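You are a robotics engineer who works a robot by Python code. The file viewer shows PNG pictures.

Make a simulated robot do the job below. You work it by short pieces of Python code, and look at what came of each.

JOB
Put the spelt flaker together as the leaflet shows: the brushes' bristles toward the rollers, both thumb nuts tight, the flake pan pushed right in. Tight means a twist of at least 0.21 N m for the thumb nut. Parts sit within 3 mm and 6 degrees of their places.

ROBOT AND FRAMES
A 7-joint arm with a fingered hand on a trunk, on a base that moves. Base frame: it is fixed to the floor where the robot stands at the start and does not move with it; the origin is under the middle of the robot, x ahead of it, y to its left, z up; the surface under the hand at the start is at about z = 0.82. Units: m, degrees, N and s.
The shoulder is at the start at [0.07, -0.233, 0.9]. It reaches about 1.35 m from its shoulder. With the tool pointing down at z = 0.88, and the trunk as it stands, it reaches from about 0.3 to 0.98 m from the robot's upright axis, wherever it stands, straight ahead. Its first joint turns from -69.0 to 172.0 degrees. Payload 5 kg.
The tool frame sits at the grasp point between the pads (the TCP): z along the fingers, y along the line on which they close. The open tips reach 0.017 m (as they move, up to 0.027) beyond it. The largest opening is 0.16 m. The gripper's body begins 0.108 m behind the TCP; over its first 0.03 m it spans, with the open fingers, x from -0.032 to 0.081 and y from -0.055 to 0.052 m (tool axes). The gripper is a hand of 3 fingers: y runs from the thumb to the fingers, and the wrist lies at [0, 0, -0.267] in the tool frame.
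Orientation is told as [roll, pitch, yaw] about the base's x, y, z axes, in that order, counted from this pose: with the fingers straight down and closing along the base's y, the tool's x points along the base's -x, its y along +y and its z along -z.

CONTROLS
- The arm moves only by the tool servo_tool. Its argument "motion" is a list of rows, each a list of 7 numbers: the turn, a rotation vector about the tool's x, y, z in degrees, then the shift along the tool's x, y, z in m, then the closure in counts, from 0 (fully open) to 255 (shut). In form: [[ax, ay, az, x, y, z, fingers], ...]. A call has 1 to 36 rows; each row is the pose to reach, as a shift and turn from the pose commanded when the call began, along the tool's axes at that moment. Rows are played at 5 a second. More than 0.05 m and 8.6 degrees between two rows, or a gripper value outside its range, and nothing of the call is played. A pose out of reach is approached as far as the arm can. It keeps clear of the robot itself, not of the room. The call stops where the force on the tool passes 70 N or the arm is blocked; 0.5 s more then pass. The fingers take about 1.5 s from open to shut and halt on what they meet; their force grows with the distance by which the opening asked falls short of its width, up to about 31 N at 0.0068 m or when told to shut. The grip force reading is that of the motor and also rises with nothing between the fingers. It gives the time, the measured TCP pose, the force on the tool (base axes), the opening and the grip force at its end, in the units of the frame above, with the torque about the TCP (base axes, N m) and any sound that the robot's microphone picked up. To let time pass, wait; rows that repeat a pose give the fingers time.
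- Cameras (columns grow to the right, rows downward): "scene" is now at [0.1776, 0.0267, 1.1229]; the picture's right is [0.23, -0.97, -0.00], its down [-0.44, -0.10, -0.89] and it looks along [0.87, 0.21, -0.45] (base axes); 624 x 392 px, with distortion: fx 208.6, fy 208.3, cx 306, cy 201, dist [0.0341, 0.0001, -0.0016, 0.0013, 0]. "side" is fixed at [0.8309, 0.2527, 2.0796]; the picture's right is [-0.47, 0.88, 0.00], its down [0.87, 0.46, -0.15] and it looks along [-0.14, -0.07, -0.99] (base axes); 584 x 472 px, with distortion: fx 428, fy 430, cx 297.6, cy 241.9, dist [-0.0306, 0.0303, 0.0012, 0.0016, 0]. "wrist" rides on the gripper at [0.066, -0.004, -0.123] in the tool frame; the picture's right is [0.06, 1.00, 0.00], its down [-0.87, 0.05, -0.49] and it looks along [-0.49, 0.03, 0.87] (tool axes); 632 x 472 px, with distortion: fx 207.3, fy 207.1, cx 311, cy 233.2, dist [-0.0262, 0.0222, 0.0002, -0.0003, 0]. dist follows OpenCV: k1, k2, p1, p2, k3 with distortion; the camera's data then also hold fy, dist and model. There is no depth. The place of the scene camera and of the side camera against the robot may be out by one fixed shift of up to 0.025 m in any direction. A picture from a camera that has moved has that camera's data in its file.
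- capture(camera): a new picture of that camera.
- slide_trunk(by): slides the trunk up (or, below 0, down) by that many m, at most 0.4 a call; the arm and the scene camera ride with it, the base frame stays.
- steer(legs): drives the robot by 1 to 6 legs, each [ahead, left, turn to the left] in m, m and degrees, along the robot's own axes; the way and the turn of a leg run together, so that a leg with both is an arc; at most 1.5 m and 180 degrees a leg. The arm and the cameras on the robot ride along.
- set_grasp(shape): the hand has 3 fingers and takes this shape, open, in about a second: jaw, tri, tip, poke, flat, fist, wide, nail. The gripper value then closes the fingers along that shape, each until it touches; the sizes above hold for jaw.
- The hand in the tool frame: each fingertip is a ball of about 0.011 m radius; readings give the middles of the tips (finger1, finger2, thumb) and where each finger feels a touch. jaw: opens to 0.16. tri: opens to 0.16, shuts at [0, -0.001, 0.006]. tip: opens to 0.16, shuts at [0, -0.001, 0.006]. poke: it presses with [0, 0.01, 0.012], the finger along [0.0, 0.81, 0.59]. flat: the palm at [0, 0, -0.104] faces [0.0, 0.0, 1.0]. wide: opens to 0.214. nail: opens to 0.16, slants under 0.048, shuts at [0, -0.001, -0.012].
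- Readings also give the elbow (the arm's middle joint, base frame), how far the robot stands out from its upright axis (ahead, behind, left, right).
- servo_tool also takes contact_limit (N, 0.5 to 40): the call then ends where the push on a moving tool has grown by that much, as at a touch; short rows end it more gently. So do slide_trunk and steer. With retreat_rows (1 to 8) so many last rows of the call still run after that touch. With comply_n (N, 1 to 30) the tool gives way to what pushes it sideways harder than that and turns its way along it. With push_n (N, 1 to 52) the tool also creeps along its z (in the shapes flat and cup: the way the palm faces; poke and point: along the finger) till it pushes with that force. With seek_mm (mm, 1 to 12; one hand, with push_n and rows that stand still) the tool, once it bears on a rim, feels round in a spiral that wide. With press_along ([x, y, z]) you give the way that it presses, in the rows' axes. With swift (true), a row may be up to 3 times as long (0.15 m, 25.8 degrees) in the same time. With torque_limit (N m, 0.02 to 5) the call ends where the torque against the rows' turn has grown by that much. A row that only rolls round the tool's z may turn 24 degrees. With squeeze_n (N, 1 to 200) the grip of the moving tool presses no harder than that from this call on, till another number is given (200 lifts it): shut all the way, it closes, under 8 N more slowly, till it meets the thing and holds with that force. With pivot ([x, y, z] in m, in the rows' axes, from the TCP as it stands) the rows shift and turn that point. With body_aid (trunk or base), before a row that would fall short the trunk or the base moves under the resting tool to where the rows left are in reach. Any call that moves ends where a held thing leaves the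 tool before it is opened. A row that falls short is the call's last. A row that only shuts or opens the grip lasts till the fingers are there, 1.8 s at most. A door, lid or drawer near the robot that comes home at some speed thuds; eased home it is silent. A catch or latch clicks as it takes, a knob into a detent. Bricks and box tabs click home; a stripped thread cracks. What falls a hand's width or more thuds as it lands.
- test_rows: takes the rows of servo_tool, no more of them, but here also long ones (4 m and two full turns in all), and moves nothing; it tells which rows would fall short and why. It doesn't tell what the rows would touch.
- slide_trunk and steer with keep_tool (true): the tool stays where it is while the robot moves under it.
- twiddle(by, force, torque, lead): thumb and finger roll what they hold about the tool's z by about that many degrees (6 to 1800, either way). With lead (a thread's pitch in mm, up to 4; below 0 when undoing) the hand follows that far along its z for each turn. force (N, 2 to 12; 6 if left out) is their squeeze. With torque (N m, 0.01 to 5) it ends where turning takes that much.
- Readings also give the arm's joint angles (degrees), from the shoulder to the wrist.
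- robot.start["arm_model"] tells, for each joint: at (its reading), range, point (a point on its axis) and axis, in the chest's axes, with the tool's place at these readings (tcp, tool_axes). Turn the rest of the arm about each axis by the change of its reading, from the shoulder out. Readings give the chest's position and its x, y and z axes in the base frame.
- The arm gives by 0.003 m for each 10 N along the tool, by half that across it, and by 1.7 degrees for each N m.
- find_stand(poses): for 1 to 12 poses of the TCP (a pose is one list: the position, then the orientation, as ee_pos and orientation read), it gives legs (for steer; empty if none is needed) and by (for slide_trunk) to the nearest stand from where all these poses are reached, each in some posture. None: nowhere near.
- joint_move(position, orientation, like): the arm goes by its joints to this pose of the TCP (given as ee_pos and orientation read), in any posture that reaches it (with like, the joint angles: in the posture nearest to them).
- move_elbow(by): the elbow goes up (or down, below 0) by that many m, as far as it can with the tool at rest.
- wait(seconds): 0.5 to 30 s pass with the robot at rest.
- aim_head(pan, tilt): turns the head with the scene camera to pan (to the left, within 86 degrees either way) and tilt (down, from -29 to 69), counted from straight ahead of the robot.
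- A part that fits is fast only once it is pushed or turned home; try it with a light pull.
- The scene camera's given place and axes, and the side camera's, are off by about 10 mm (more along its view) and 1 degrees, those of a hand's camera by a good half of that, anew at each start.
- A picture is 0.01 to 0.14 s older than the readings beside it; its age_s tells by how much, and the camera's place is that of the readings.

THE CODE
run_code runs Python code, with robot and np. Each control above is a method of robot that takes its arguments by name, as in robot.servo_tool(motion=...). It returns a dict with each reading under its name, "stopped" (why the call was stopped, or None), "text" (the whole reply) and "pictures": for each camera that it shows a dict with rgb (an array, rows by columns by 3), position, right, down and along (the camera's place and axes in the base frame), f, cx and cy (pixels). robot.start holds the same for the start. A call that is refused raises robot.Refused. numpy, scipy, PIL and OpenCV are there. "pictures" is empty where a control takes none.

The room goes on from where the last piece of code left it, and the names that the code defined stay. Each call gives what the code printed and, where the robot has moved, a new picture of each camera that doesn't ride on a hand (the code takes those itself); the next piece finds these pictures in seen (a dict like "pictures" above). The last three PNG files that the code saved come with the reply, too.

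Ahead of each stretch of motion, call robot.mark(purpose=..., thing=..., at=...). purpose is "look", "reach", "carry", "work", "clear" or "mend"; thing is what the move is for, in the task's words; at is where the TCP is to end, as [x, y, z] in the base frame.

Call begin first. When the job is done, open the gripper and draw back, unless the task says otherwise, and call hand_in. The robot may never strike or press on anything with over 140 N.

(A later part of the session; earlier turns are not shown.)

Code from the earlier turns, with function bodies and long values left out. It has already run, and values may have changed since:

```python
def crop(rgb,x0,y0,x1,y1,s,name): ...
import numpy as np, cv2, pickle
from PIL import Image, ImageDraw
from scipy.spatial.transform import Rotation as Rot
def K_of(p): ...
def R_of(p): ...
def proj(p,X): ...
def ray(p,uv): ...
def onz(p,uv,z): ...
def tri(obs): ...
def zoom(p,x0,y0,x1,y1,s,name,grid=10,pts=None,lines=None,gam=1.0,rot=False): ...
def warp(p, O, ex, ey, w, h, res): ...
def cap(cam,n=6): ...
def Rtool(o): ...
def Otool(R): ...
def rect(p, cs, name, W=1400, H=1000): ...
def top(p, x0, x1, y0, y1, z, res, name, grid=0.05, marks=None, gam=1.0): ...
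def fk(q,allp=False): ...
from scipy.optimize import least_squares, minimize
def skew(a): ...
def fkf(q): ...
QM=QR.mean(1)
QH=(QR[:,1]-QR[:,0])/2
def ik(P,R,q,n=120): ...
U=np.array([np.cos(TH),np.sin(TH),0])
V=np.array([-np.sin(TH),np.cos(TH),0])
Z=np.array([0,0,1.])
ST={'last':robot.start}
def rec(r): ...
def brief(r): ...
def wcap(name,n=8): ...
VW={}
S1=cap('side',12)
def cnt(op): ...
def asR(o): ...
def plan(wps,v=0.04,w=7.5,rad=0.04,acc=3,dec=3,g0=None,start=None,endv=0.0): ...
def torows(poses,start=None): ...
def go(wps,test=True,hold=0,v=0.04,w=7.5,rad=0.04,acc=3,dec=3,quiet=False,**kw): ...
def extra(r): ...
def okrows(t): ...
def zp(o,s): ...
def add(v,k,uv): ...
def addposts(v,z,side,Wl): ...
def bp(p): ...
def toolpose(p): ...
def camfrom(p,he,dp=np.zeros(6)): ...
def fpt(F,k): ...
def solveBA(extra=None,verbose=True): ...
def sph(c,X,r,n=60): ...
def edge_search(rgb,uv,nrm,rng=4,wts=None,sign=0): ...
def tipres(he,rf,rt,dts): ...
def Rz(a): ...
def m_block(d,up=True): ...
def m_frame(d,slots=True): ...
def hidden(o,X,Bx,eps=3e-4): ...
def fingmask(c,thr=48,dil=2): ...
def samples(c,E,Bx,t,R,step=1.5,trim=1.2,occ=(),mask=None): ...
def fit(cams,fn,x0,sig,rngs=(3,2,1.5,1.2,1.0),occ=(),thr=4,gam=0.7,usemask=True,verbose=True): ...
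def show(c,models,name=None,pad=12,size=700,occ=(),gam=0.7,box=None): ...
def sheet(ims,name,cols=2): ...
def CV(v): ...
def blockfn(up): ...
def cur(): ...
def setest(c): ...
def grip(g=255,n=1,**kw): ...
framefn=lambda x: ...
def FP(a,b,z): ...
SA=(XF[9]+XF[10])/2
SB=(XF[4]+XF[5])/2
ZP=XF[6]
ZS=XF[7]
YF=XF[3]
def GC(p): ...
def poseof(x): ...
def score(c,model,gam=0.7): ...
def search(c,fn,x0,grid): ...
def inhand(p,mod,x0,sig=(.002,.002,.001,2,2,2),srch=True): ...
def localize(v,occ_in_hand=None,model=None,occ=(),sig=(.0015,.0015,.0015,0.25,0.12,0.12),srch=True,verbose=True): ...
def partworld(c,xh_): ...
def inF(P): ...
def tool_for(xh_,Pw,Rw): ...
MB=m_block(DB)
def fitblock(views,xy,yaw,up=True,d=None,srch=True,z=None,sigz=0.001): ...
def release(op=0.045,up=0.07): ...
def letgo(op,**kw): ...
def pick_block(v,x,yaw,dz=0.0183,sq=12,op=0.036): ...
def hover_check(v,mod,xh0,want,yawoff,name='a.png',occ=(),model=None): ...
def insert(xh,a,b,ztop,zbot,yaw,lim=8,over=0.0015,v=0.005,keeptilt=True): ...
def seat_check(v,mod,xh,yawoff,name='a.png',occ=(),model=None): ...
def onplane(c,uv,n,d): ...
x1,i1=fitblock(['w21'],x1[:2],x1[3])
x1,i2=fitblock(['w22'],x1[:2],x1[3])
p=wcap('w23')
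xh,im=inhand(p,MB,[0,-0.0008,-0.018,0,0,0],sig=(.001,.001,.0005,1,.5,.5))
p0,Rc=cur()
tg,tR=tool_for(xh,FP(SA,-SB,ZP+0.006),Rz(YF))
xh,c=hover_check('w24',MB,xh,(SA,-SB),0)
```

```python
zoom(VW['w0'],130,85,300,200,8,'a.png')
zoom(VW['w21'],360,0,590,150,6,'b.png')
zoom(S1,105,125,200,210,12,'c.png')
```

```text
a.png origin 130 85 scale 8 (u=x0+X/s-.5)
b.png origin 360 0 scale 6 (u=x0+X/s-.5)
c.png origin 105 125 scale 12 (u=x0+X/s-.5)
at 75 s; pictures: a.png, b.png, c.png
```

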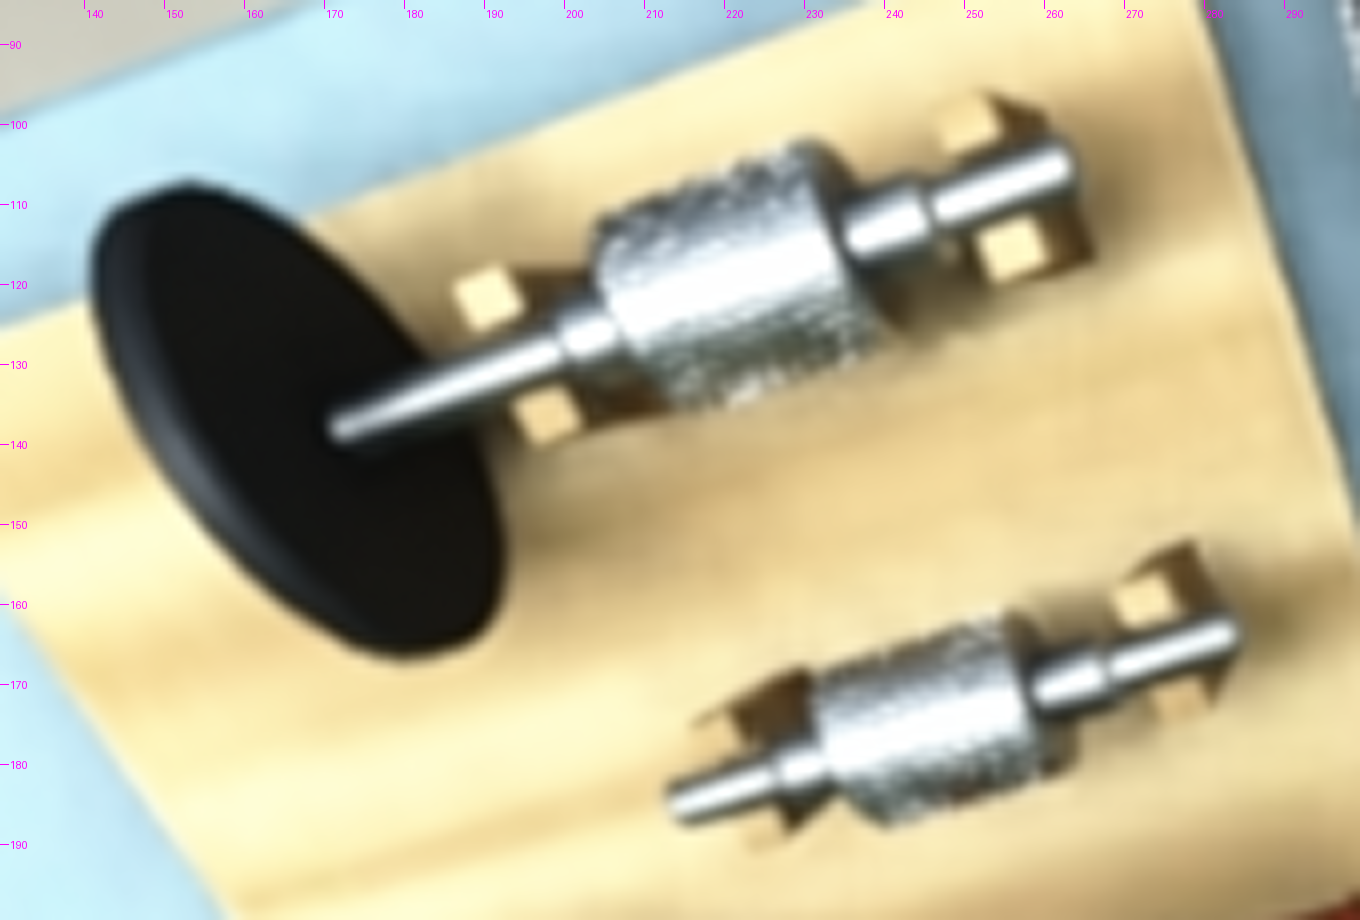

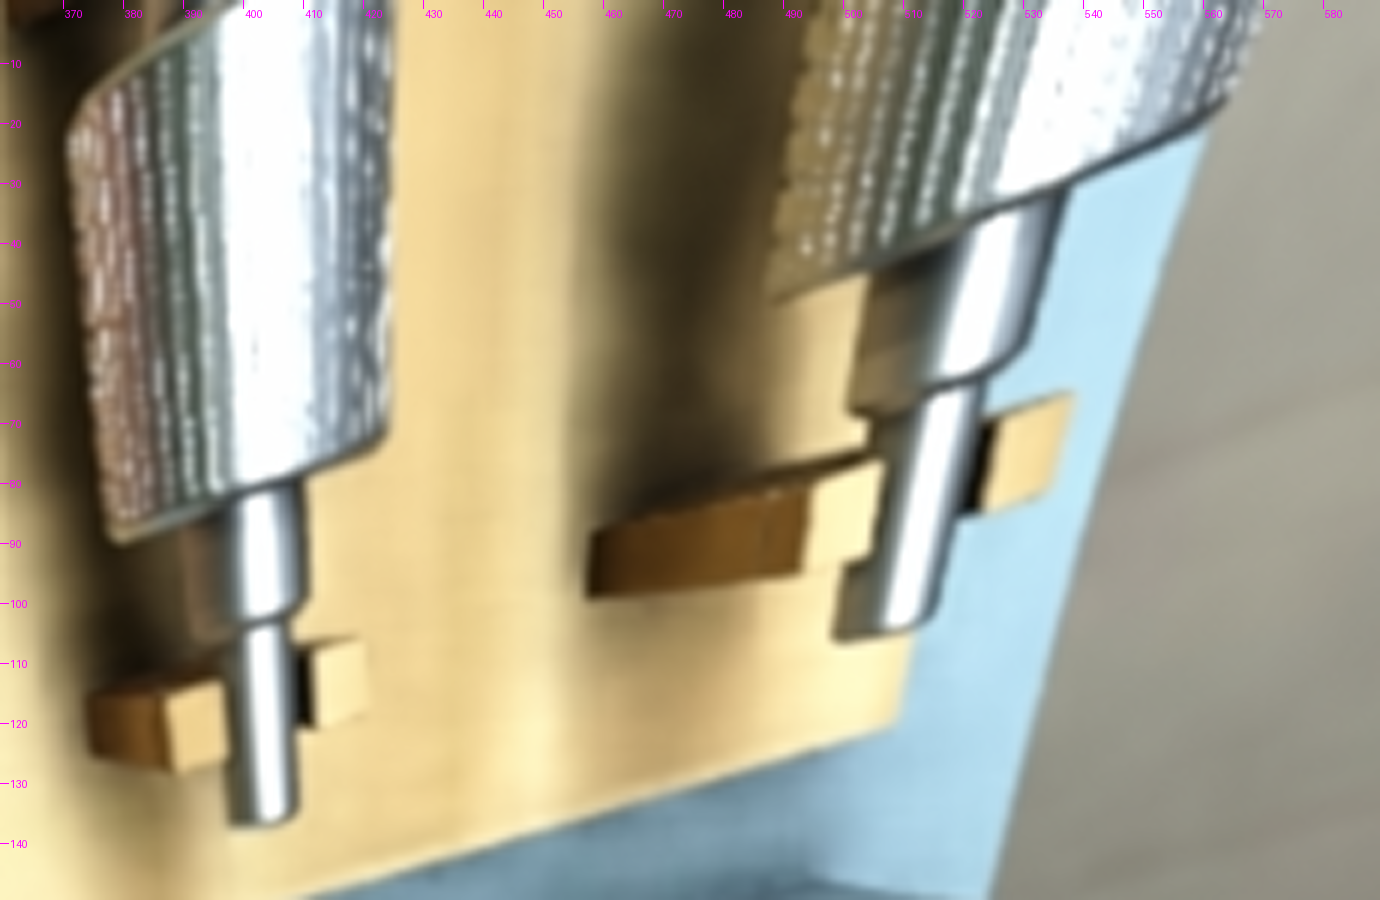

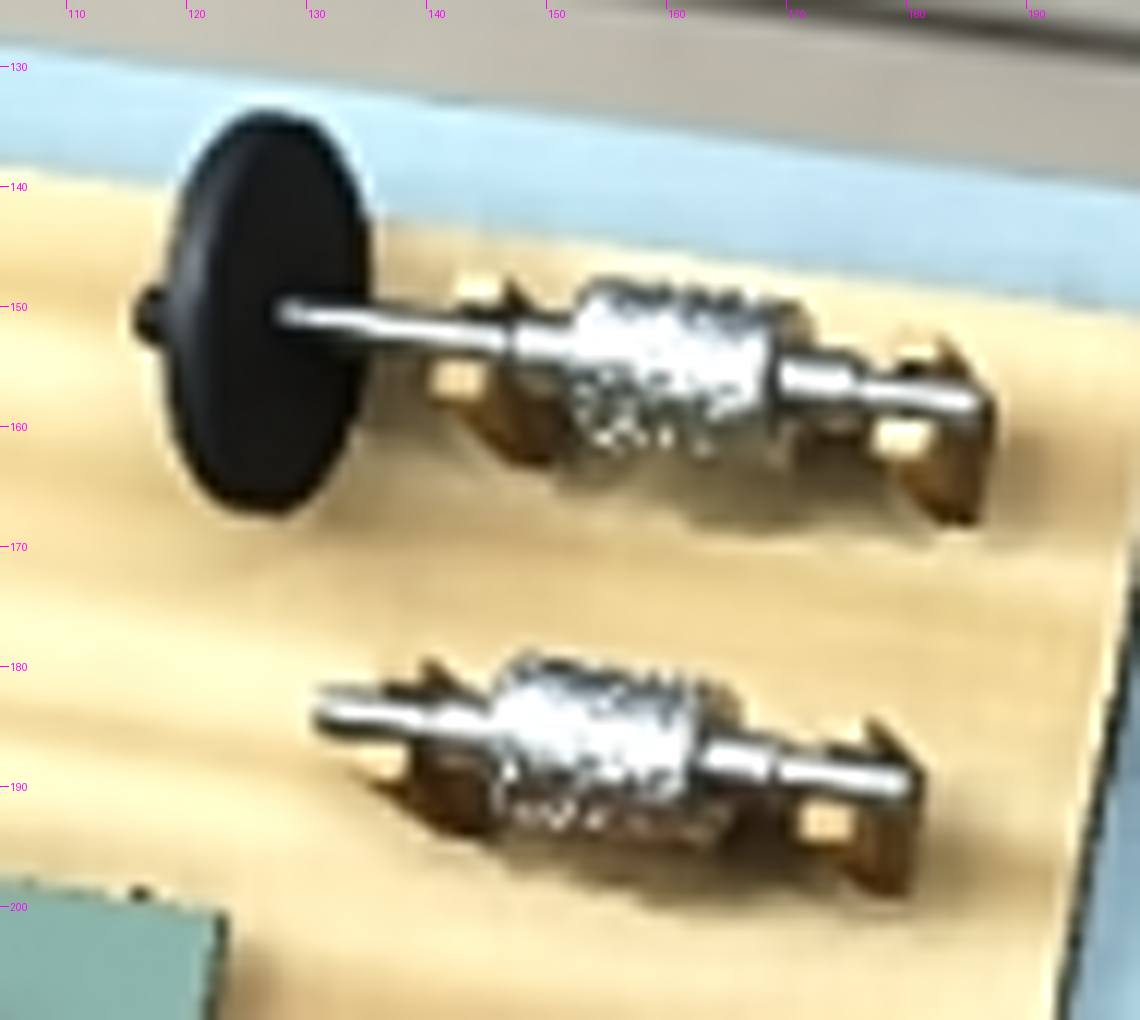

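```python
lib4=r'''
def rev_pts(o,cyl,nl=10,nc=40,circ=None):
    """o: camera in local axes (z = axis). cyl rows: z0,z1,r[,cx,cy]. returns points, tangents"""
    X=[];T=[]
    for k,cy in enumerate(cyl):
        z0,z1,r=cy[:3]; cc=np.array([cy[3],cy[4],0]) if len(cy)>3 else np.zeros(3); oo=o-cc
        d=np.hypot(oo[0],oo[1]); a=np.arctan2(oo[1],oo[0]); b=np.arccos(min(1,r/d))
        if z1!=z0:
            for s in (-1,1):
                for f in np.linspace(0.12,0.88,nl): X.append(cc+[r*np.cos(a+s*b),r*np.sin(a+s*b),z0+(z1-z0)*f]); T.append([0,0,1.])
        for z in ((z0,z1) if z1!=z0 else (z0,)):
            for t in np.arange(nc)*2*np.pi/nc: X.append(cc+[r*np.cos(t),r*np.sin(t),z]); T.append([-np.sin(t),np.cos(t),0])
    return np.array(X),np.array(T)
def rev_hidden(o,X,cyl,eps=3e-4):
    h=np.zeros(len(X),bool); d=X-o
    for cy in cyl:
        z0,z1,r=cy[:3]
        if z1==z0: continue
        cc=np.array([cy[3],cy[4],0]) if len(cy)>3 else np.zeros(3); oo=o-cc
        A=d[:,0]**2+d[:,1]**2+1e-15; B=oo[0]*d[:,0]+oo[1]*d[:,1]; C=oo[0]**2+oo[1]**2-(r-eps)**2; Dq=B*B-A*C; sq=np.sqrt(np.maximum(Dq,0))
        ta,tb=(-B-sq)/A,(-B+sq)/A; dz=np.where(np.abs(d[:,2])<1e-12,1e-12,d[:,2]); t0=(min(z0,z1)+eps-o[2])/dz; t1=(max(z0,z1)-eps-o[2])/dz
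        tn=np.maximum(ta,np.minimum(t0,t1)); tf=np.minimum(tb,np.maximum(t0,t1)); h|=(Dq>0)&(tn<tf)&(tn<1)&(tf>0)
    return h
def rev_samples(c,cyl,t,R,mask=None,occ=(),**kw):
    o=R.T@(c['position']-t); X,T=rev_pts(o,cyl,**kw); ok=~rev_hidden(o,X,cyl); Xw=X@R.T+t
    for (B2,t2,R2) in occ: ok&=~hidden(R2.T@(c['position']-t2),(Xw-t2)@R2,B2,-5e-4)
    uv=proj(c,Xw); h,w=c['rgb'].shape[:2]; ok&=(uv[:,0]>4)&(uv[:,0]<w-5)&(uv[:,1]>4)&(uv[:,1]<h-5)
    if mask is not None: ok&=~mask[np.clip(np.round(uv[:,1]).astype(int),0,h-1),np.clip(np.round(uv[:,0]).astype(int),0,w-1)]
    d=proj(c,Xw+1e-4*T@R.T)-uv; d/=np.linalg.norm(d,axis=1,keepdims=True)+1e-15
    return np.where(ok)[0],uv[ok],np.c_[-d[ok,1],d[ok,0]]
def fitrev(cams,fn,x0,sig,rngs=(3,2,1.5,1.2),thr=5,gam=0.7,occ=(),verbose=True,**kw):
    x0=np.array(x0,float); sig=np.array(sig,float); fr=sig>0; x=x0.copy()
    masks=[(c['mask'] if 'mask' in c else fingmask(c)) if 'tp' in c else None for c in cams]; ims=[255*(np.clip(c['rgb'],0,255)/255.)**gam for c in cams]
    for rng in rngs:
        cyl,t,R=fn(x); ob=[]
        for c,mk,im in zip(cams,masks,ims):
            I,uv,n=rev_samples(c,cyl,t,R,mk,occ,**kw)
            if len(I)==0: continue
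            e,st,ok=edge_search(im,uv,n,rng); ok&=st>thr; ob.append((c,I[ok],e[ok],n[ok],np.minimum(1,st[ok]/20)**0.5))
        def res(y):
            xx=x0.copy(); xx[fr]=x0[fr]+y*sig[fr]; cyl,t,R=fn(xx); r=[]
            for c,I,e,n,w in ob:
                X,_=rev_pts(R.T@(c['position']-t),cyl,**kw); r.append(((proj(c,X[I]@R.T+t)-e)*n).sum(1)*w/0.5)
            return np.concatenate(r+[y])
        s=least_squares(res,(x[fr]-x0[fr])/sig[fr],loss='soft_l1',f_scale=1.0); x[fr]=x0[fr]+s.x*sig[fr]
    sd=np.zeros(len(x)); sd[fr]=np.sqrt(np.diag(np.linalg.inv(s.jac.T@s.jac)))*sig[fr]
    if verbose: print('fitrev n',len(s.fun),'rms px %.2f'%(0.5*np.sqrt(np.mean(s.fun**2))),'x',x,'sd',sd)
    return x
def showrev(c,models,name=None,pad=12,size=700,gam=0.7,box=None):
    pts=[rev_samples(c,*m,nl=30,nc=70)[1] for m in models]
    a=np.concatenate(pts); lo=a.min(0)-pad; hi=a.max(0)+pad
    if box is not None: lo=np.array(box[:2]); hi=np.array(box[2:])
    x0,y0=max(0,int(lo[0])),max(0,int(lo[1])); s=max(1,int(size/max(hi-lo)))
    import io,contextlib
    with contextlib.redirect_stdout(io.StringIO()): im=zoom(c,x0,y0,hi[0],hi[1],s,None,gam=gam)
    d=ImageDraw.Draw(im)
    for k,P_ in enumerate(pts):
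        for u,v in P_:
            X,Y=(u-x0+.5)*s,(v-y0+.5)*s; d.rectangle([X-0.5,Y-0.5,X+0.5,Y+0.5],fill=[(255,0,0),(0,255,0),(0,255,255),(255,255,0)][k%4])
    if name: im.save(name)
    return im
def Raxis(yaw,pitch=0):
    a,b=np.radians([yaw,pitch]); z=np.array([np.cos(a)*np.cos(b),np.sin(a)*np.cos(b),np.sin(b)]); x=np.array([-np.sin(a),np.cos(a),0]); return np.c_[x,np.cross(z,x),z]
'''
open('lib4.py','w').write(lib4); exec(lib4)
za=zp((130,85),8); zb=zp((360,0),6)
e1=tri([(CV('w0'),za(1238,635)),(CV('w21'),zb(262,825))]); e2=tri([(CV('w0'),za(1072,165)),(CV('w21'),zb(885,632))]); print(e1,e2)
ax=np.array([np.cos(np.radians(110)),np.sin(np.radians(110)),0])
def roll_cyl(d,crank=False):
    rb,lb,rc,lc,ra,la=d[:6]
    cy=[[-lb,lb,rb],[lb,lc,rc],[-lc,-lb,rc],[lc,la,ra]]
    if crank: cy+=[[-d[6],-lc,ra],[-d[6]-d[7],-d[6],d[8]]]
    else: cy+=[[-la,-lc,ra]]
    return cy
rfn=lambda cr:(lambda x:(roll_cyl(x[5:],cr),x[:3],Raxis(x[3],x[4])))
d0=[0.02,0.025,0.008,0.042,0.005,0.072]
xr1=fitrev([CV('w0'),CV('w21')],rfn(False),np.r_[e1[0]-0.072*ax,110,0,d0],[.003]*3+[2,0.5]+[.002]*6,rngs=(4,3,2,1.5,1.2))
xr2=fitrev([CV('w0'),CV('w21')],rfn(True),np.r_[e2[0]-0.072*ax,110,0,xr1[5:],0.105,0.012,0.047],[.003]*3+[2,0.5]+[.0005]*6+[.004]*3,rngs=(4,3,2,1.5,1.2))
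sheet([showrev(CV(v),[rfn(False)(xr1),rfn(True)(xr2)]) for v in ('w0','w21')],'a.png')
```

```text
(array([ 0.6891, -0.1921,  0.8897]), [array([0.2, 0.1]), array([ 0.2, -0.4])]) (array([ 0.6001, -0.2248,  0.8892]), [array([0.3, 0.1]), array([ 0.4, -0.5])])
fitrev n 520 rms px 0.44 x [  0.7127  -0.2595   0.8871 110.4324   2.735    0.0188   0.0242   0.0038   0.0431   0.0024   0.0702] sd [0.0001 0.0001 0.0002 0.0859 0.2287 0.0001 0.0001 0.0001 0.0001 0.0001 0.0002]
fitrev n 594 rms px 0.46 x [  0.6234  -0.2908   0.8908 110.2176  -0.2317   0.0184   0.0238   0.0032   0.0417   0.0023   0.069    0.0985   0.0082   0.0462] sd [0.0001 0.0001 0.0002 0.0576 0.1982 0.0001 0.0001 0.0001 0.0001 0.0001 0.0002 0.0004 0.0004 0.0001]
at 75 s; pictures: a.png
```

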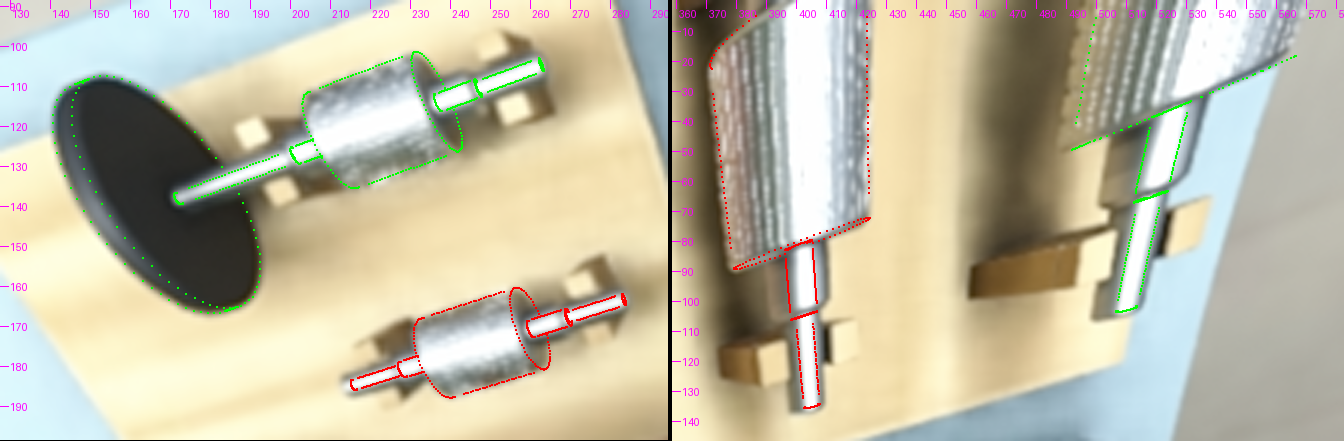

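```python
def tiltR(yaw,t):  # lean the hand's body toward the robot by t degrees (about the roller axis)
    return Rot.from_rotvec(-np.radians(t)*V).as_matrix()@Rtool([0,0,yaw])
print(tiltR(110,50)[:,2],Otool(tiltR(110,50)),Otool(tiltR(-70,50)))
def evalstand(su,sv,sy,h,jobs,seeds=([115,40,-115,100,-70,20,30],)):
    B=su*U+sv*V+Z*(0.9015+h); Rb=Rot.from_euler('z',sy,degrees=True).as_matrix(); print('--',(su,sv,sy,h))
    for k,(P_,R) in jobs.items():
        for sd_ in seeds:
            q,e=ik(Rb.T@(np.array(P_)-B),Rb.T@asR(R),sd_,70)
            print('  %8s'%k,np.round(q).astype(int),'err %.3f margin %.0f'%(e,np.min(QH-np.abs(q-QM))),'elb',np.round(B+Rb@fkf(q)[2][3],2))
J2={'idle':([0.7127,-0.2595,0.895],110),'idleH':([0.70,-0.2,1.03],110),'fr':(FP(SA,0,0.952),110),'crT':([0.6234,-0.2908,0.889],tiltR(110,50)),'crTH':([0.6234,-0.2908,1.0],tiltR(110,50)),'frT':(FP(-SA,0,0.946),tiltR(110,50)),'frTH':(FP(-SA,0,1.04),tiltR(110,50))}
for st in [(0.04,0.2,15,0.22),(0.04,0.2,15,0.4),(-0.12,0.2,10,0.22),(-0.12,0.2,10,0.35),(-0.1,0.1,10,0.3),(-0.05,0.0,10,0.3)]: evalstand(*st,J2)
```

```text
[ 0.7198  0.262  -0.6428] [-50.  -0. 110.] [ 50.   0. -70.]
-- (0.04, 0.2, 15, 0.22)
      idle [ 144   75 -139  106  -84   13  -70] err 0.056 margin 0 elb [ 0.35 -0.49  1.25]
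     idleH [ 160   62 -147  108  -84   27  -65] err 0.064 margin 0 elb [ 0.34 -0.44  1.38]
        fr [ 132   39 -115  133  -70   25   -4] err 0.000 margin 11 elb [ 0.52 -0.23  1.42]
       crT [ 88 121 -90 133 -39  -6 -85] err 0.000 margin 11 elb [-0.03 -0.55  1.13]
      crTH [ 86 120 -72 133 -50   2 -76] err 0.000 margin 11 elb [-0.02 -0.55  1.15]
       frT [ 144   27 -127  144  -75  -36   42] err 0.268 margin 0 elb [ 0.46 -0.14  1.53]
      frTH [ 151   41 -111  144  -75  -13   27] err 0.224 margin 0 elb [ 0.4  -0.28  1.51]
-- (0.04, 0.2, 15, 0.4)
      idle [ 104   80 -113  105  -81    0  -70] err 0.000 margin 3 elb [ 0.37 -0.5   1.32]
     idleH [ 133   74 -131  111  -84   10  -61] err 0.021 margin 0 elb [ 0.38 -0.48  1.41]
        fr [ 112   39 -117  133  -69    4   -4] err 0.000 margin 11 elb [ 0.59 -0.21  1.46]
       crT [ 46 112 -93 127   6 -12 -96] err 0.000 margin 17 elb [ 0.11 -0.55  1.42]
      crTH [ 76 120 -95 132 -23  -9 -91] err 0.000 margin 12 elb [-0.01 -0.56  1.36]
       frT [ 117  -23 -147  144  -84  -67  126] err 0.302 margin 0 elb [0.48 0.35 1.51]
      frTH [ 132  -16 -147  144  -84  -61   93] err 0.257 margin 0 elb [0.45 0.27 1.64]
-- (-0.12, 0.2, 10, 0.22)
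      idle [ 123   52 -130   83  -80   21  -74] err 0.000 margin 4 elb [ 0.32 -0.43  1.31]
     idleH [ 135   44 -136   83  -82   32  -71] err 0.000 margin 2 elb [ 0.3  -0.38  1.41]
        fr [ 126   26 -119  108  -69   28  -21] err 0.000 margin 15 elb [ 0.38 -0.2   1.42]
       crT [ 80  95 -81 122 -40 -12 -79] err 0.000 margin 22 elb [ 0.01 -0.63  1.13]
      crTH [ 93  93 -78 121 -56  -7 -73] err 0.000 margin 23 elb [ 0.02 -0.62  1.13]
       frT [ 125   33 -117  143  -69  -37    7] err 0.000 margin 1 elb [ 0.38 -0.27  1.39]
      frTH [ 134   36 -112  141  -69  -25    4] err 0.000 margin 3 elb [ 0.33 -0.3   1.44]
-- (-0.12, 0.2, 10, 0.35)
      idle [ 108   55 -121   83  -76   13  -73] err 0.000 margin 8 elb [ 0.34 -0.44  1.35]
     idleH [ 123   49 -129   88  -79   22  -67] err 0.000 margin 5 elb [ 0.33 -0.41  1.45]
        fr [ 114   27 -117  109  -68   16  -20] err 0.000 margin 16 elb [ 0.43 -0.2   1.45]
       crT [ 62  93 -82 119 -21 -16 -87] err 0.000 margin 25 elb [ 0.03 -0.62  1.25]
      crTH [ 78  95 -82 121 -37 -13 -80] err 0.000 margin 23 elb [ 0.01 -0.63  1.26]
       frT [ 108   32 -120  140  -70  -54    6] err 0.000 margin 4 elb [ 0.44 -0.25  1.39]
      frTH [ 121   32 -118  142  -69  -42    8] err 0.000 margin 2 elb [ 0.4  -0.26  1.49]
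-- (-0.1, 0.1, 10, 0.3)
      idle [ 116   53 -123   96  -76   14  -60] err 0.000 margin 8 elb [ 0.38 -0.52  1.34]
     idleH [ 129   46 -129   98  -78   25  -55] err 0.000 margin 6 elb [ 0.37 -0.48  1.45]
        fr [ 119   18 -115  110  -66   21  -10] err 0.000 margin 18 elb [ 0.48 -0.21  1.45]
       crT [ 68  93 -81 131 -30 -26 -78] err 0.000 margin 13 elb [ 0.09 -0.71  1.21]
      crTH [ 85  93 -80 133 -49 -20 -67] err 0.000 margin 11 elb [ 0.08 -0.71  1.21]
       frT [ 124    7 -126  141  -70  -44   33] err 0.000 margin 3 elb [ 0.45 -0.11  1.5 ]
      frTH [ 133   14 -119  143  -68  -32   27] err 0.000 margin 1 elb [ 0.41 -0.18  1.57]
-- (-0.05, 0.0, 10, 0.3)
      idle [ 117   53 -122  110  -75   12  -46] err 0.000 margin 9 elb [ 0.46 -0.59  1.35]
     idleH [ 131   45 -126  111  -76   24  -40] err 0.000 margin 8 elb [ 0.45 -0.55  1.46]
        fr [ 120   10 -112  113  -64   21    2] err 0.000 margin 20 elb [ 0.55 -0.21  1.47]
       crT [ 66  91 -81 143 -33 -38 -70] err 0.000 margin 1 elb [ 0.18 -0.78  1.2 ]
      crTH [ 87  90 -80 144 -57 -28 -52] err 0.021 margin 0 elb [ 0.19 -0.78  1.21]
       frT [ 131  -13 -122  141  -72  -36   54] err 0.000 margin 3 elb [ 0.45 -0.01  1.54]
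      frTH [ 140   -4 -115  143  -69  -25   45] err 0.000 margin 1 elb [ 0.41 -0.1   1.62]
at 75 s; pictures: none, as the robot has not moved
```

```python
for st in [(-0.18,0.2,10,0.22),(-0.18,0.15,10,0.22),(-0.18,0.15,10,0.3),(-0.17,0.1,15,0.22),(-0.17,0.15,5,0.22)]: evalstand(*st,J2)
```

```text
-- (-0.18, 0.2, 10, 0.22)
      idle [ 119   45 -129   73  -79   25  -77] err 0.000 margin 5 elb [ 0.3 -0.4  1.3]
     idleH [ 130   38 -137   73  -82   35  -75] err 0.000 margin 2 elb [ 0.29 -0.34  1.4 ]
        fr [ 125   22 -120   99  -69   29  -26] err 0.000 margin 15 elb [ 0.34 -0.19  1.41]
       crT [ 80  89 -80 116 -41 -13 -79] err 0.000 margin 28 elb [ 0.02 -0.63  1.12]
      crTH [ 94  87 -80 116 -55  -9 -73] err 0.000 margin 28 elb [ 0.03 -0.63  1.14]
       frT [ 119   35 -113  135  -67  -37   -3] err 0.000 margin 9 elb [ 0.34 -0.3   1.34]
      frTH [ 128   36 -111  134  -68  -26   -4] err 0.000 margin 10 elb [ 0.29 -0.32  1.41]
-- (-0.18, 0.15, 10, 0.22)
      idle [ 120   44 -128   78  -78   24  -71] err 0.000 margin 6 elb [ 0.32 -0.44  1.31]
     idleH [ 131   37 -135   78  -80   35  -69] err 0.000 margin 4 elb [ 0.3  -0.38  1.41]
        fr [ 124   18 -119   98  -68   30  -22] err 0.000 margin 16 elb [ 0.36 -0.2   1.42]
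       crT [ 80  87 -80 121 -43 -18 -74] err 0.000 margin 23 elb [ 0.05 -0.68  1.12]
      crTH [ 96  85 -81 120 -57 -13 -68] err 0.000 margin 24 elb [ 0.06 -0.67  1.14]
       frT [ 122   27 -115  134  -68  -36    5] err 0.000 margin 10 elb [ 0.36 -0.28  1.38]
      frTH [ 130   29 -112  133  -67  -25    3] err 0.000 margin 11 elb [ 0.32 -0.3   1.44]
-- (-0.18, 0.15, 10, 0.3)
      idle [ 112   46 -124   79  -76   18  -70] err 0.000 margin 8 elb [ 0.33 -0.45  1.34]
     idleH [ 125   40 -130   81  -78   28  -66] err 0.000 margin 6 elb [ 0.32 -0.41  1.44]
        fr [ 117   19 -118   99  -68   23  -21] err 0.000 margin 16 elb [ 0.39 -0.2   1.44]
       crT [ 70  86 -80 119 -33 -21 -80] err 0.000 margin 25 elb [ 0.05 -0.67  1.19]
      crTH [ 85  87 -80 121 -47 -17 -72] err 0.000 margin 23 elb [ 0.05 -0.67  1.2 ]
       frT [ 113   26 -117  133  -68  -45    5] err 0.000 margin 11 elb [ 0.4  -0.26  1.39]
      frTH [ 123   27 -115  134  -68  -34    5] err 0.000 margin 10 elb [ 0.36 -0.28  1.47]
-- (-0.17, 0.1, 15, 0.22)
      idle [ 123   51 -129   87  -79   21  -64] err 0.000 margin 5 elb [ 0.35 -0.49  1.31]
     idleH [ 135   43 -135   87  -81   32  -62] err 0.000 margin 3 elb [ 0.33 -0.44  1.41]
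        fr [ 125   21 -119  102  -68   29  -16] err 0.000 margin 16 elb [ 0.41 -0.21  1.42]
       crT [ 81  93 -81 128 -44 -22 -69] err 0.000 margin 16 elb [ 0.08 -0.71  1.13]
      crTH [ 95  91 -78 127 -60 -15 -62] err 0.000 margin 17 elb [ 0.1  -0.71  1.13]
       frT [ 127   22 -120  137  -69  -35   17] err 0.000 margin 7 elb [ 0.4  -0.23  1.43]
      frTH [ 135   25 -115  135  -69  -24   13] err 0.000 margin 9 elb [ 0.35 -0.27  1.48]
-- (-0.17, 0.15, 5, 0.22)
      idle [ 118   38 -127   77  -77   26  -71] err 0.000 margin 7 elb [ 0.32 -0.43  1.32]
     idleH [ 129   31 -133   76  -79   37  -69] err 0.000 margin 5 elb [ 0.3  -0.37  1.42]
        fr [ 124   13 -117   97  -67   31  -23] err 0.000 margin 17 elb [ 0.35 -0.19  1.42]
       crT [ 81  81 -80 120 -44 -18 -74] err 0.000 margin 24 elb [ 0.05 -0.68  1.11]
      crTH [ 97  79 -82 119 -56 -13 -68] err 0.000 margin 25 elb [ 0.06 -0.67  1.15]
       frT [ 121   22 -113  133  -66  -36    4] err 0.000 margin 11 elb [ 0.35 -0.28  1.39]
      frTH [ 129   24 -109  132  -66  -25    2] err 0.000 margin 12 elb [ 0.31 -0.3   1.45]
at 75 s; pictures: none, as the robot has not moved
```

```python
def drive_to(su,sv,sy,**kw):
    x,y,hd=ST['last']['robot x, y, heading']; B=su*U+sv*V; dth=sy-hd
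    d=Rz(-(hd+dth/2))@np.array([B[0]-x,B[1]-y,0]); r=rec(robot.steer(legs=[[float(d[0]),float(d[1]),float(dth)]],**kw)); brief(r); extra(r); print(r['robot x, y, heading']); return r
robot.mark(purpose='clear',thing='brass bearing',at=list(FP(SA,-SB,1.04)))
letgo(0.042)
p0,Rc=cur()
r=go([(p0+[0,0,0.095],Rc)])
p=wcap('w26'); 
robot.mark(purpose='reach',thing='plain roller',at=[0.7127,-0.2595,0.895])
r=drive_to(-0.18,0.15,10,keep_tool=True)
r=go([([0.66,-0.15,1.04],85,cnt(0.06)),([0.7127,-0.2595,0.99],110,cnt(0.065)),([0.7127,-0.2595,0.945],110)])
p=wcap('w27'); zoom(VW['w26'],180,30,560,300,3,'a.png'); zoom(p,0,0,632,472,2,'b.png',grid=50)
```

```text
t 76.3 pos [0.5533, 0.1363, 0.9483] ori [0.1, 0.0, 18.3] F [-1.2, -0.6, 0.4] M [0.02, -0.01, -0.03] open 0.042 grip 0.1 stop: None
t 77.8 pos [0.5544, 0.1369, 1.0399] ori [0.1, 0.0, 18.3] F [-0.5, 0.8, 0.0] M [0.03, 0.0, 0.01] open 0.042 grip 0.2 stop: None
    fingertips: [[0.0147, 0.0326, 0.0059], [-0.0149, 0.0321, 0.0065], [-0.0003, -0.0329, 0.0059]]
    joint angles: [143.7, 42.9, -118.1, 130.2, -74.0, 35.6, 79.3]
    joints allow a turn about the tool's z of: [90.0, -250.0]
t 82.8 pos [0.5616, 0.1443, 1.0394] ori [-0.1, 0.0, 18.8] F [-0.5, -0.5, -1.1] M [0.01, 0.04, 0.01] open 0.042 grip 0.0 stop: None
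    fingertips: [[0.0147, 0.0326, 0.0059], [-0.0149, 0.0321, 0.0065], [-0.0003, -0.0329, 0.0059]]
    joint angles: [132.8, 20.2, -121.9, 96.3, -71.1, 37.5, 62.7]
[-0.218, 0.0794, 10.5]
t 86.6 pos [0.7131, -0.2608, 0.9461] ori [0.1, 0.1, 109.8] F [0.1, -0.1, 0.6] M [0.02, -0.05, 0.0] open 0.0643 grip 0.1 stop: None
    fingertips: [[0.0145, 0.0423, 0.0056], [-0.0147, 0.0431, 0.0063], [-0.0003, -0.044, 0.0051]]
    joint angles: [130.0, 41.2, -139.9, 81.1, -74.1, 31.3, -68.1]
    joints allow a turn about the tool's z of: [240.0, -100.0]
a.png origin 180 30 scale 3 (u=x0+X/s-.5)
b.png origin 0 0 scale 2 (u=x0+X/s-.5)
at 87 s; pictures: scene, side, a.png, b.png
```

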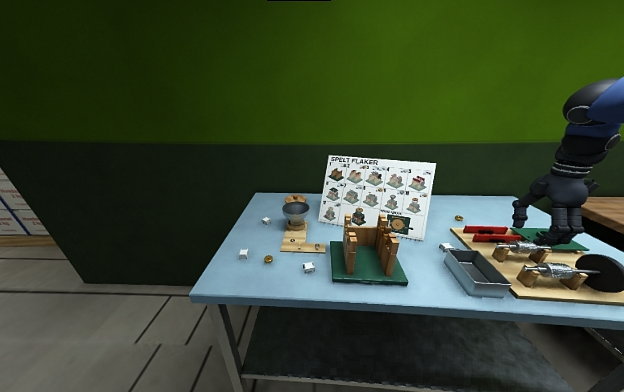

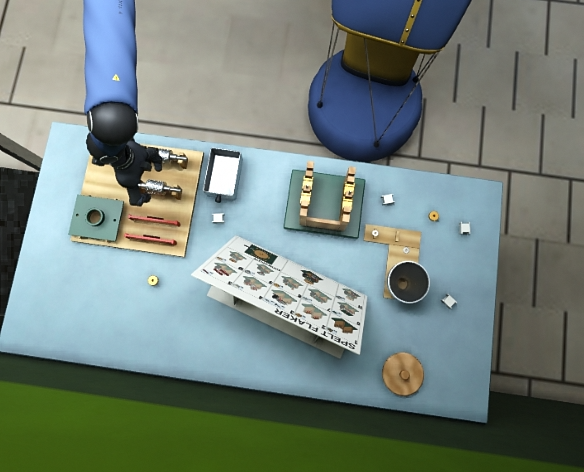

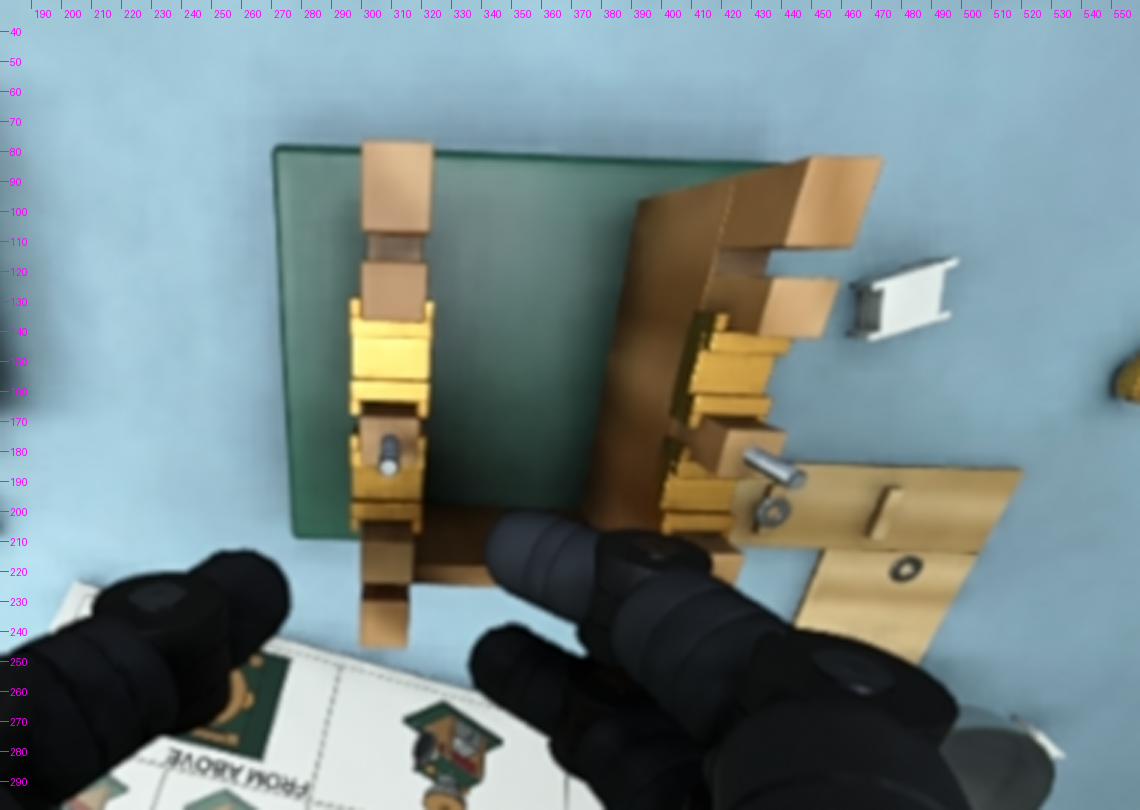

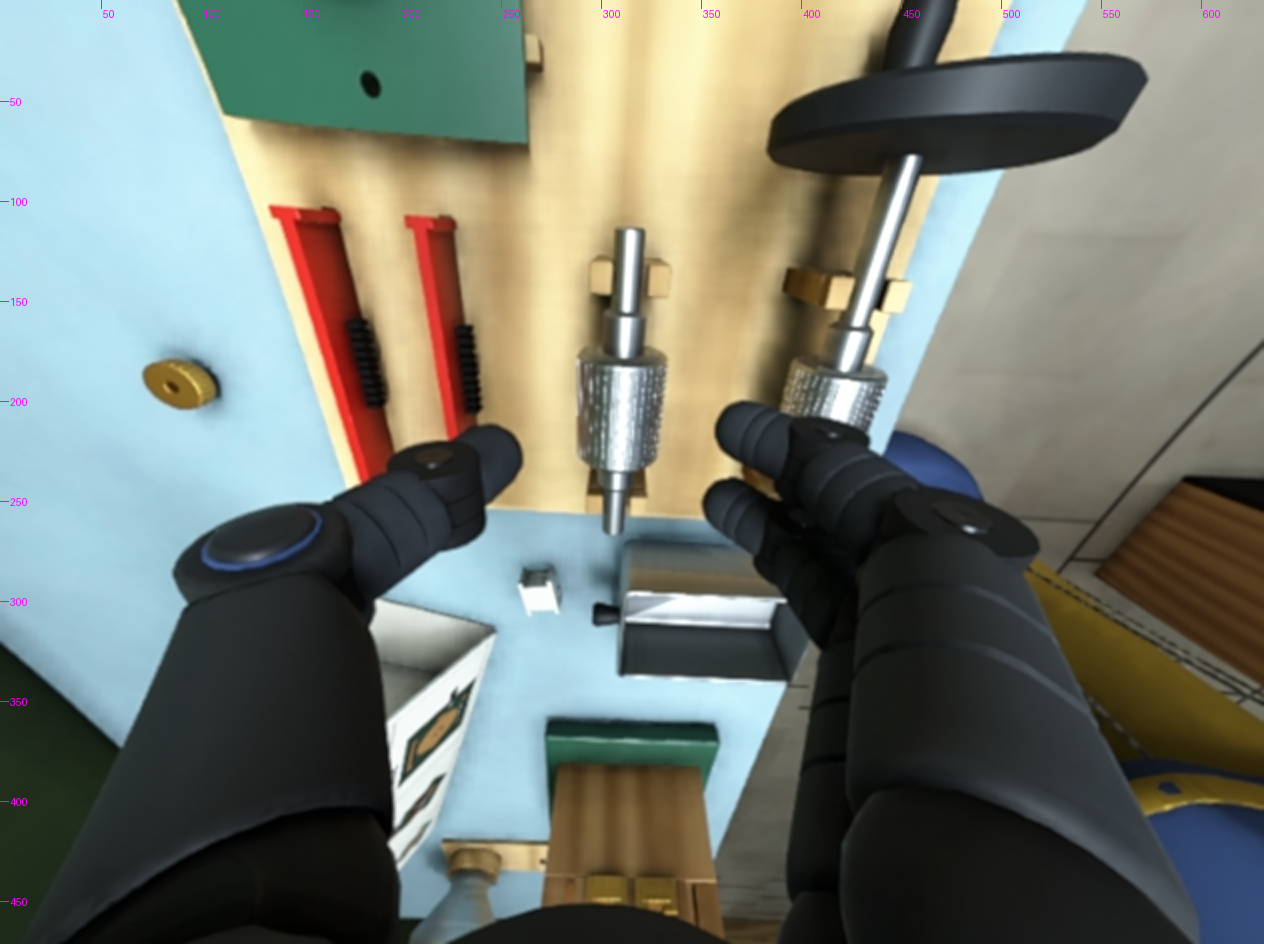

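```python
d0=[0.0195,0.0245,0.0078,0.0425,0.005,0.071]
xr1=fitrev([CV('w27'),CV('w21'),CV('w0')],rfn(False),np.r_[0.7127,-0.2595,0.889,110,0,d0],[.002]*3+[1,0.2]+[.0005,.001,.0003,.001,.0002,.001],rngs=(1.5,1.2,1.0))
xr2=fitrev([CV('w27'),CV('w21'),CV('w0')],rfn(True),np.r_[0.6234,-0.2908,0.889,110,0,xr1[5:],0.0985,0.011,0.047],[.002]*3+[1,0.2]+[0]*6+[.003]*3,rngs=(2.5,1.5,1.2,1.0))
showrev(CV('w27'),[rfn(False)(xr1),rfn(True)(xr2)],'a.png',size=1300)
```

```text
fitrev n 592 rms px 0.54 x [  0.7129  -0.2595   0.8891 110.5076   0.1058   0.0189   0.0252   0.0078   0.0428   0.0038   0.0716] sd [0.0001 0.     0.0002 0.0706 0.1421 0.0001 0.0001 0.0001 0.0001 0.0001 0.0001]
fitrev n 630 rms px 0.49 x [  0.6242  -0.2919   0.8888 110.0384  -0.0501   0.0189   0.0252   0.0078   0.0428   0.0038   0.0716   0.0985   0.0096   0.0468] sd [0.0001 0.     0.0001 0.0519 0.0785 0.     0.     0.     0.     0.     0.     0.0001 0.0001 0.0001]
at 87 s; pictures: a.png
```

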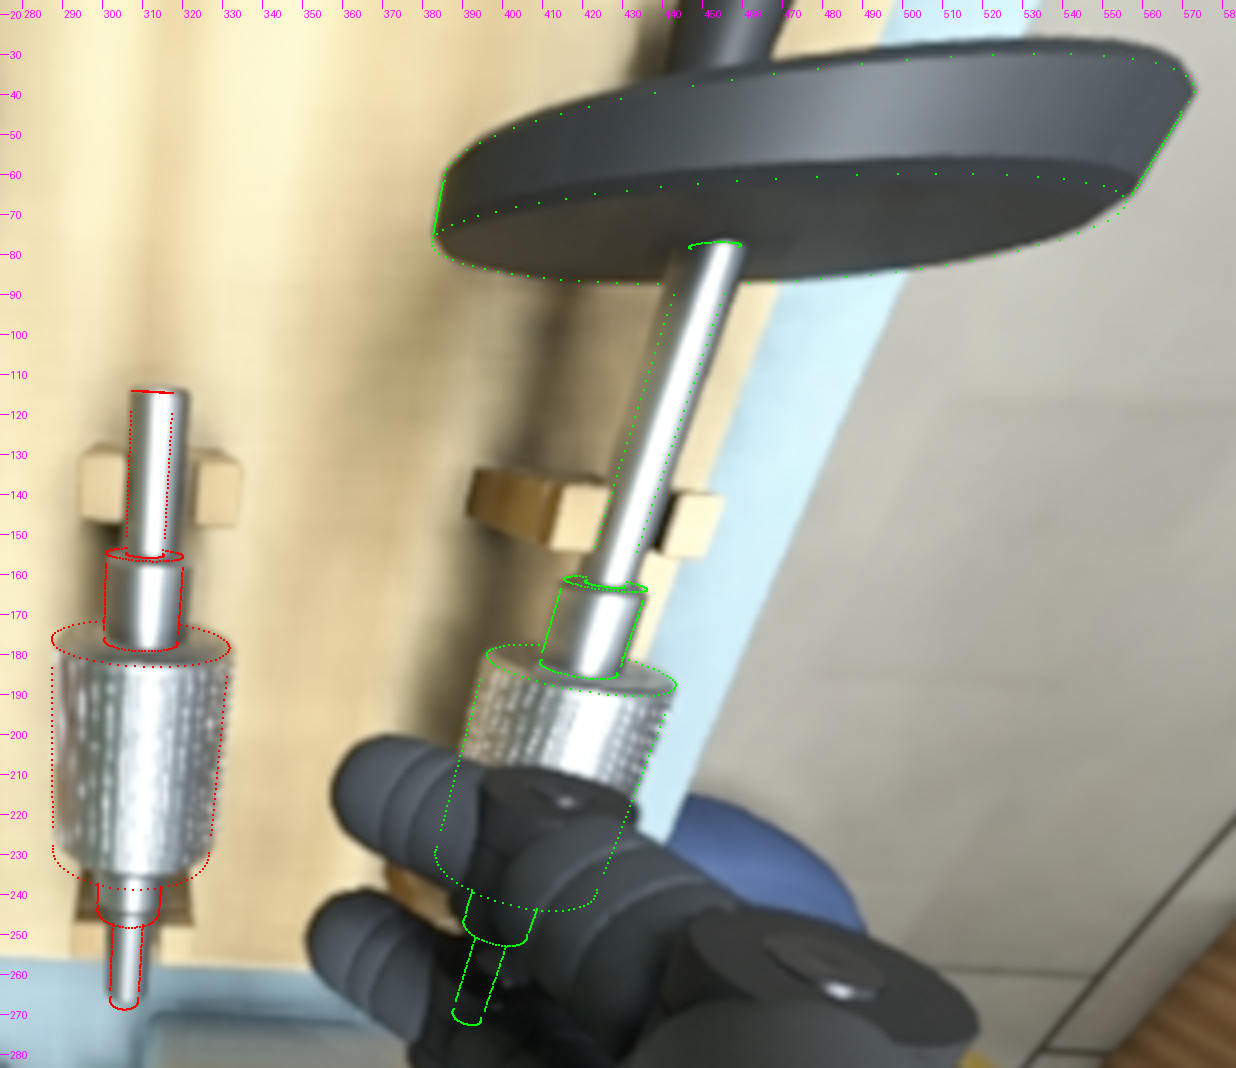

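```python
d0=[0.019,0.024,0.0078,0.0415,0.005,0.0705]
xr1=fitrev([CV('w27')],rfn(False),np.r_[0.7131,-0.2605,0.889,110,0,d0],[.002,.002,.0003]+[1,0.0]+[.0005,.001,.0003,.001,0,.001],rngs=(1.5,1.2,1.0))
sheet([showrev(CV('w27'),[rfn(False)(xr1)],size=1200),zoom(VW['w27'],275,102,345,280,6,None,gam=0.7)],'a.png')
```

```text
fitrev n 257 rms px 0.50 x [  0.7136  -0.2612   0.8888 109.8854   0.       0.0191   0.0237   0.0079   0.04     0.005    0.0699] sd [0.0001 0.0002 0.0004 0.0841 0.     0.0001 0.0001 0.0001 0.0001 0.     0.0002]
None origin 275 102 scale 6 (u=x0+X/s-.5)
at 87 s; pictures: a.png
```

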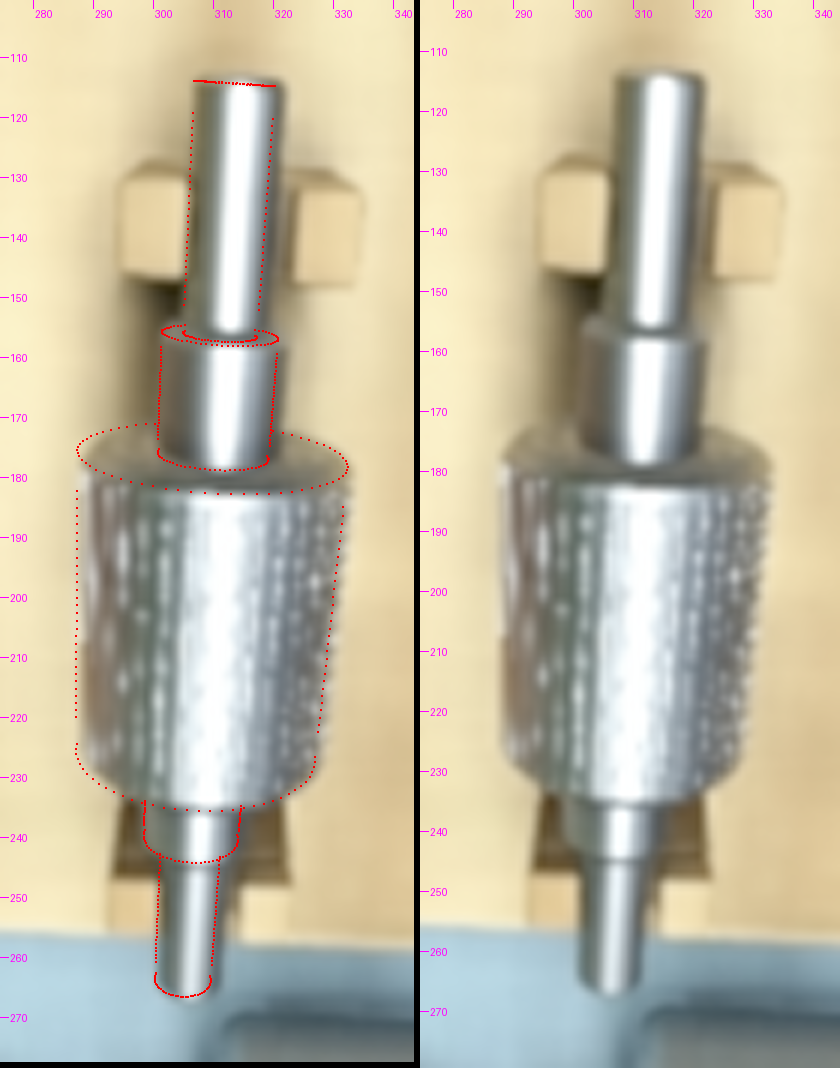

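```python
DR=[0.019,0.0237,0.0084,0.0405,0.0057,0.070]
setest(CV('w27'))
r=go([([0.7130,-0.2614,0.893],109.9,cnt(0.052))],v=0.02,acc=2,dec=2)
r=grip(255,n=3,squeeze_n=30)
p=wcap('w28')
robot.mark(purpose='carry',thing='plain roller to the rear bearings',at=list(FP(SA,0,0.951)))
p0,Rc=cur()
r=go([(p0+[0,0,0.03],Rc)],v=0.015,hold=2)
p=wcap('w29'); sheet([zoom(VW[v],250,110,370,330,5,None,gam=0.7) for v in ('w28','w29')],'a.png')
```

```text
t 87.9 pos [0.7136, -0.2605, 0.8926] ori [-0.2, 0.0, 109.9] F [-1.0, 0.5, -0.7] M [-0.02, 0.02, 0.0] open 0.0519 grip 0.1 stop: None
    fingertips: [[0.0154, 0.0351, 0.0058], [-0.0144, 0.0357, 0.0057], [-0.0003, -0.0365, 0.0043]]
    joint angles: [125.7, 43.3, -137.5, 82.4, -72.0, 27.2, -66.6]
    joints allow a turn about the tool's z of: [240.0, -100.0]
t 89.6 pos [0.7136, -0.2606, 0.892] ori [-0.2, 0.0, 109.9] F [-2.4, -0.6, 0.3] M [0.0, 0.0, 0.0] open 0.034 grip 29.9 stop: None
    mean force: [-1.12, -0.35, 0.21]
    fingertips: [[0.0154, 0.0275, 0.0059], [-0.0151, 0.0277, 0.0058], [-0.0005, -0.0266, 0.0029]]
    touch: [[0.0147, 0.0195, 0.0066], [-0.0153, 0.0206, 0.0057], [0.0002, -0.0182, 0.0046]]
    joint angles: [125.7, 43.3, -137.5, 82.5, -72.0, 27.1, -66.6]
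    joints allow a turn about the tool's z of: [240.0, -100.0]
t 91.1 pos [0.7138, -0.2612, 0.923] ori [-0.3, 0.0, 109.9] F [-0.2, 0.8, -5.8] M [0.01, -0.02, 0.01] open 0.0338 grip 30.8 stop: None
    mean force: [0.31, -0.37, -5.6]
    fingertips: [[0.0154, 0.0275, 0.0059], [-0.0151, 0.0277, 0.0058], [-0.0005, -0.0266, 0.0029]]
    touch: [[0.015, 0.0195, 0.006], [-0.0143, 0.0203, 0.0059], [0.0006, -0.0178, 0.0038]]
    joint angles: [127.6, 43.0, -137.2, 81.8, -74.2, 28.4, -67.8]
    joints allow a turn about the tool's z of: [240.0, -100.0]
None origin 250 110 scale 5 (u=x0+X/s-.5)
None origin 250 110 scale 5 (u=x0+X/s-.5)
at 91 s; pictures: scene, side, a.png
```

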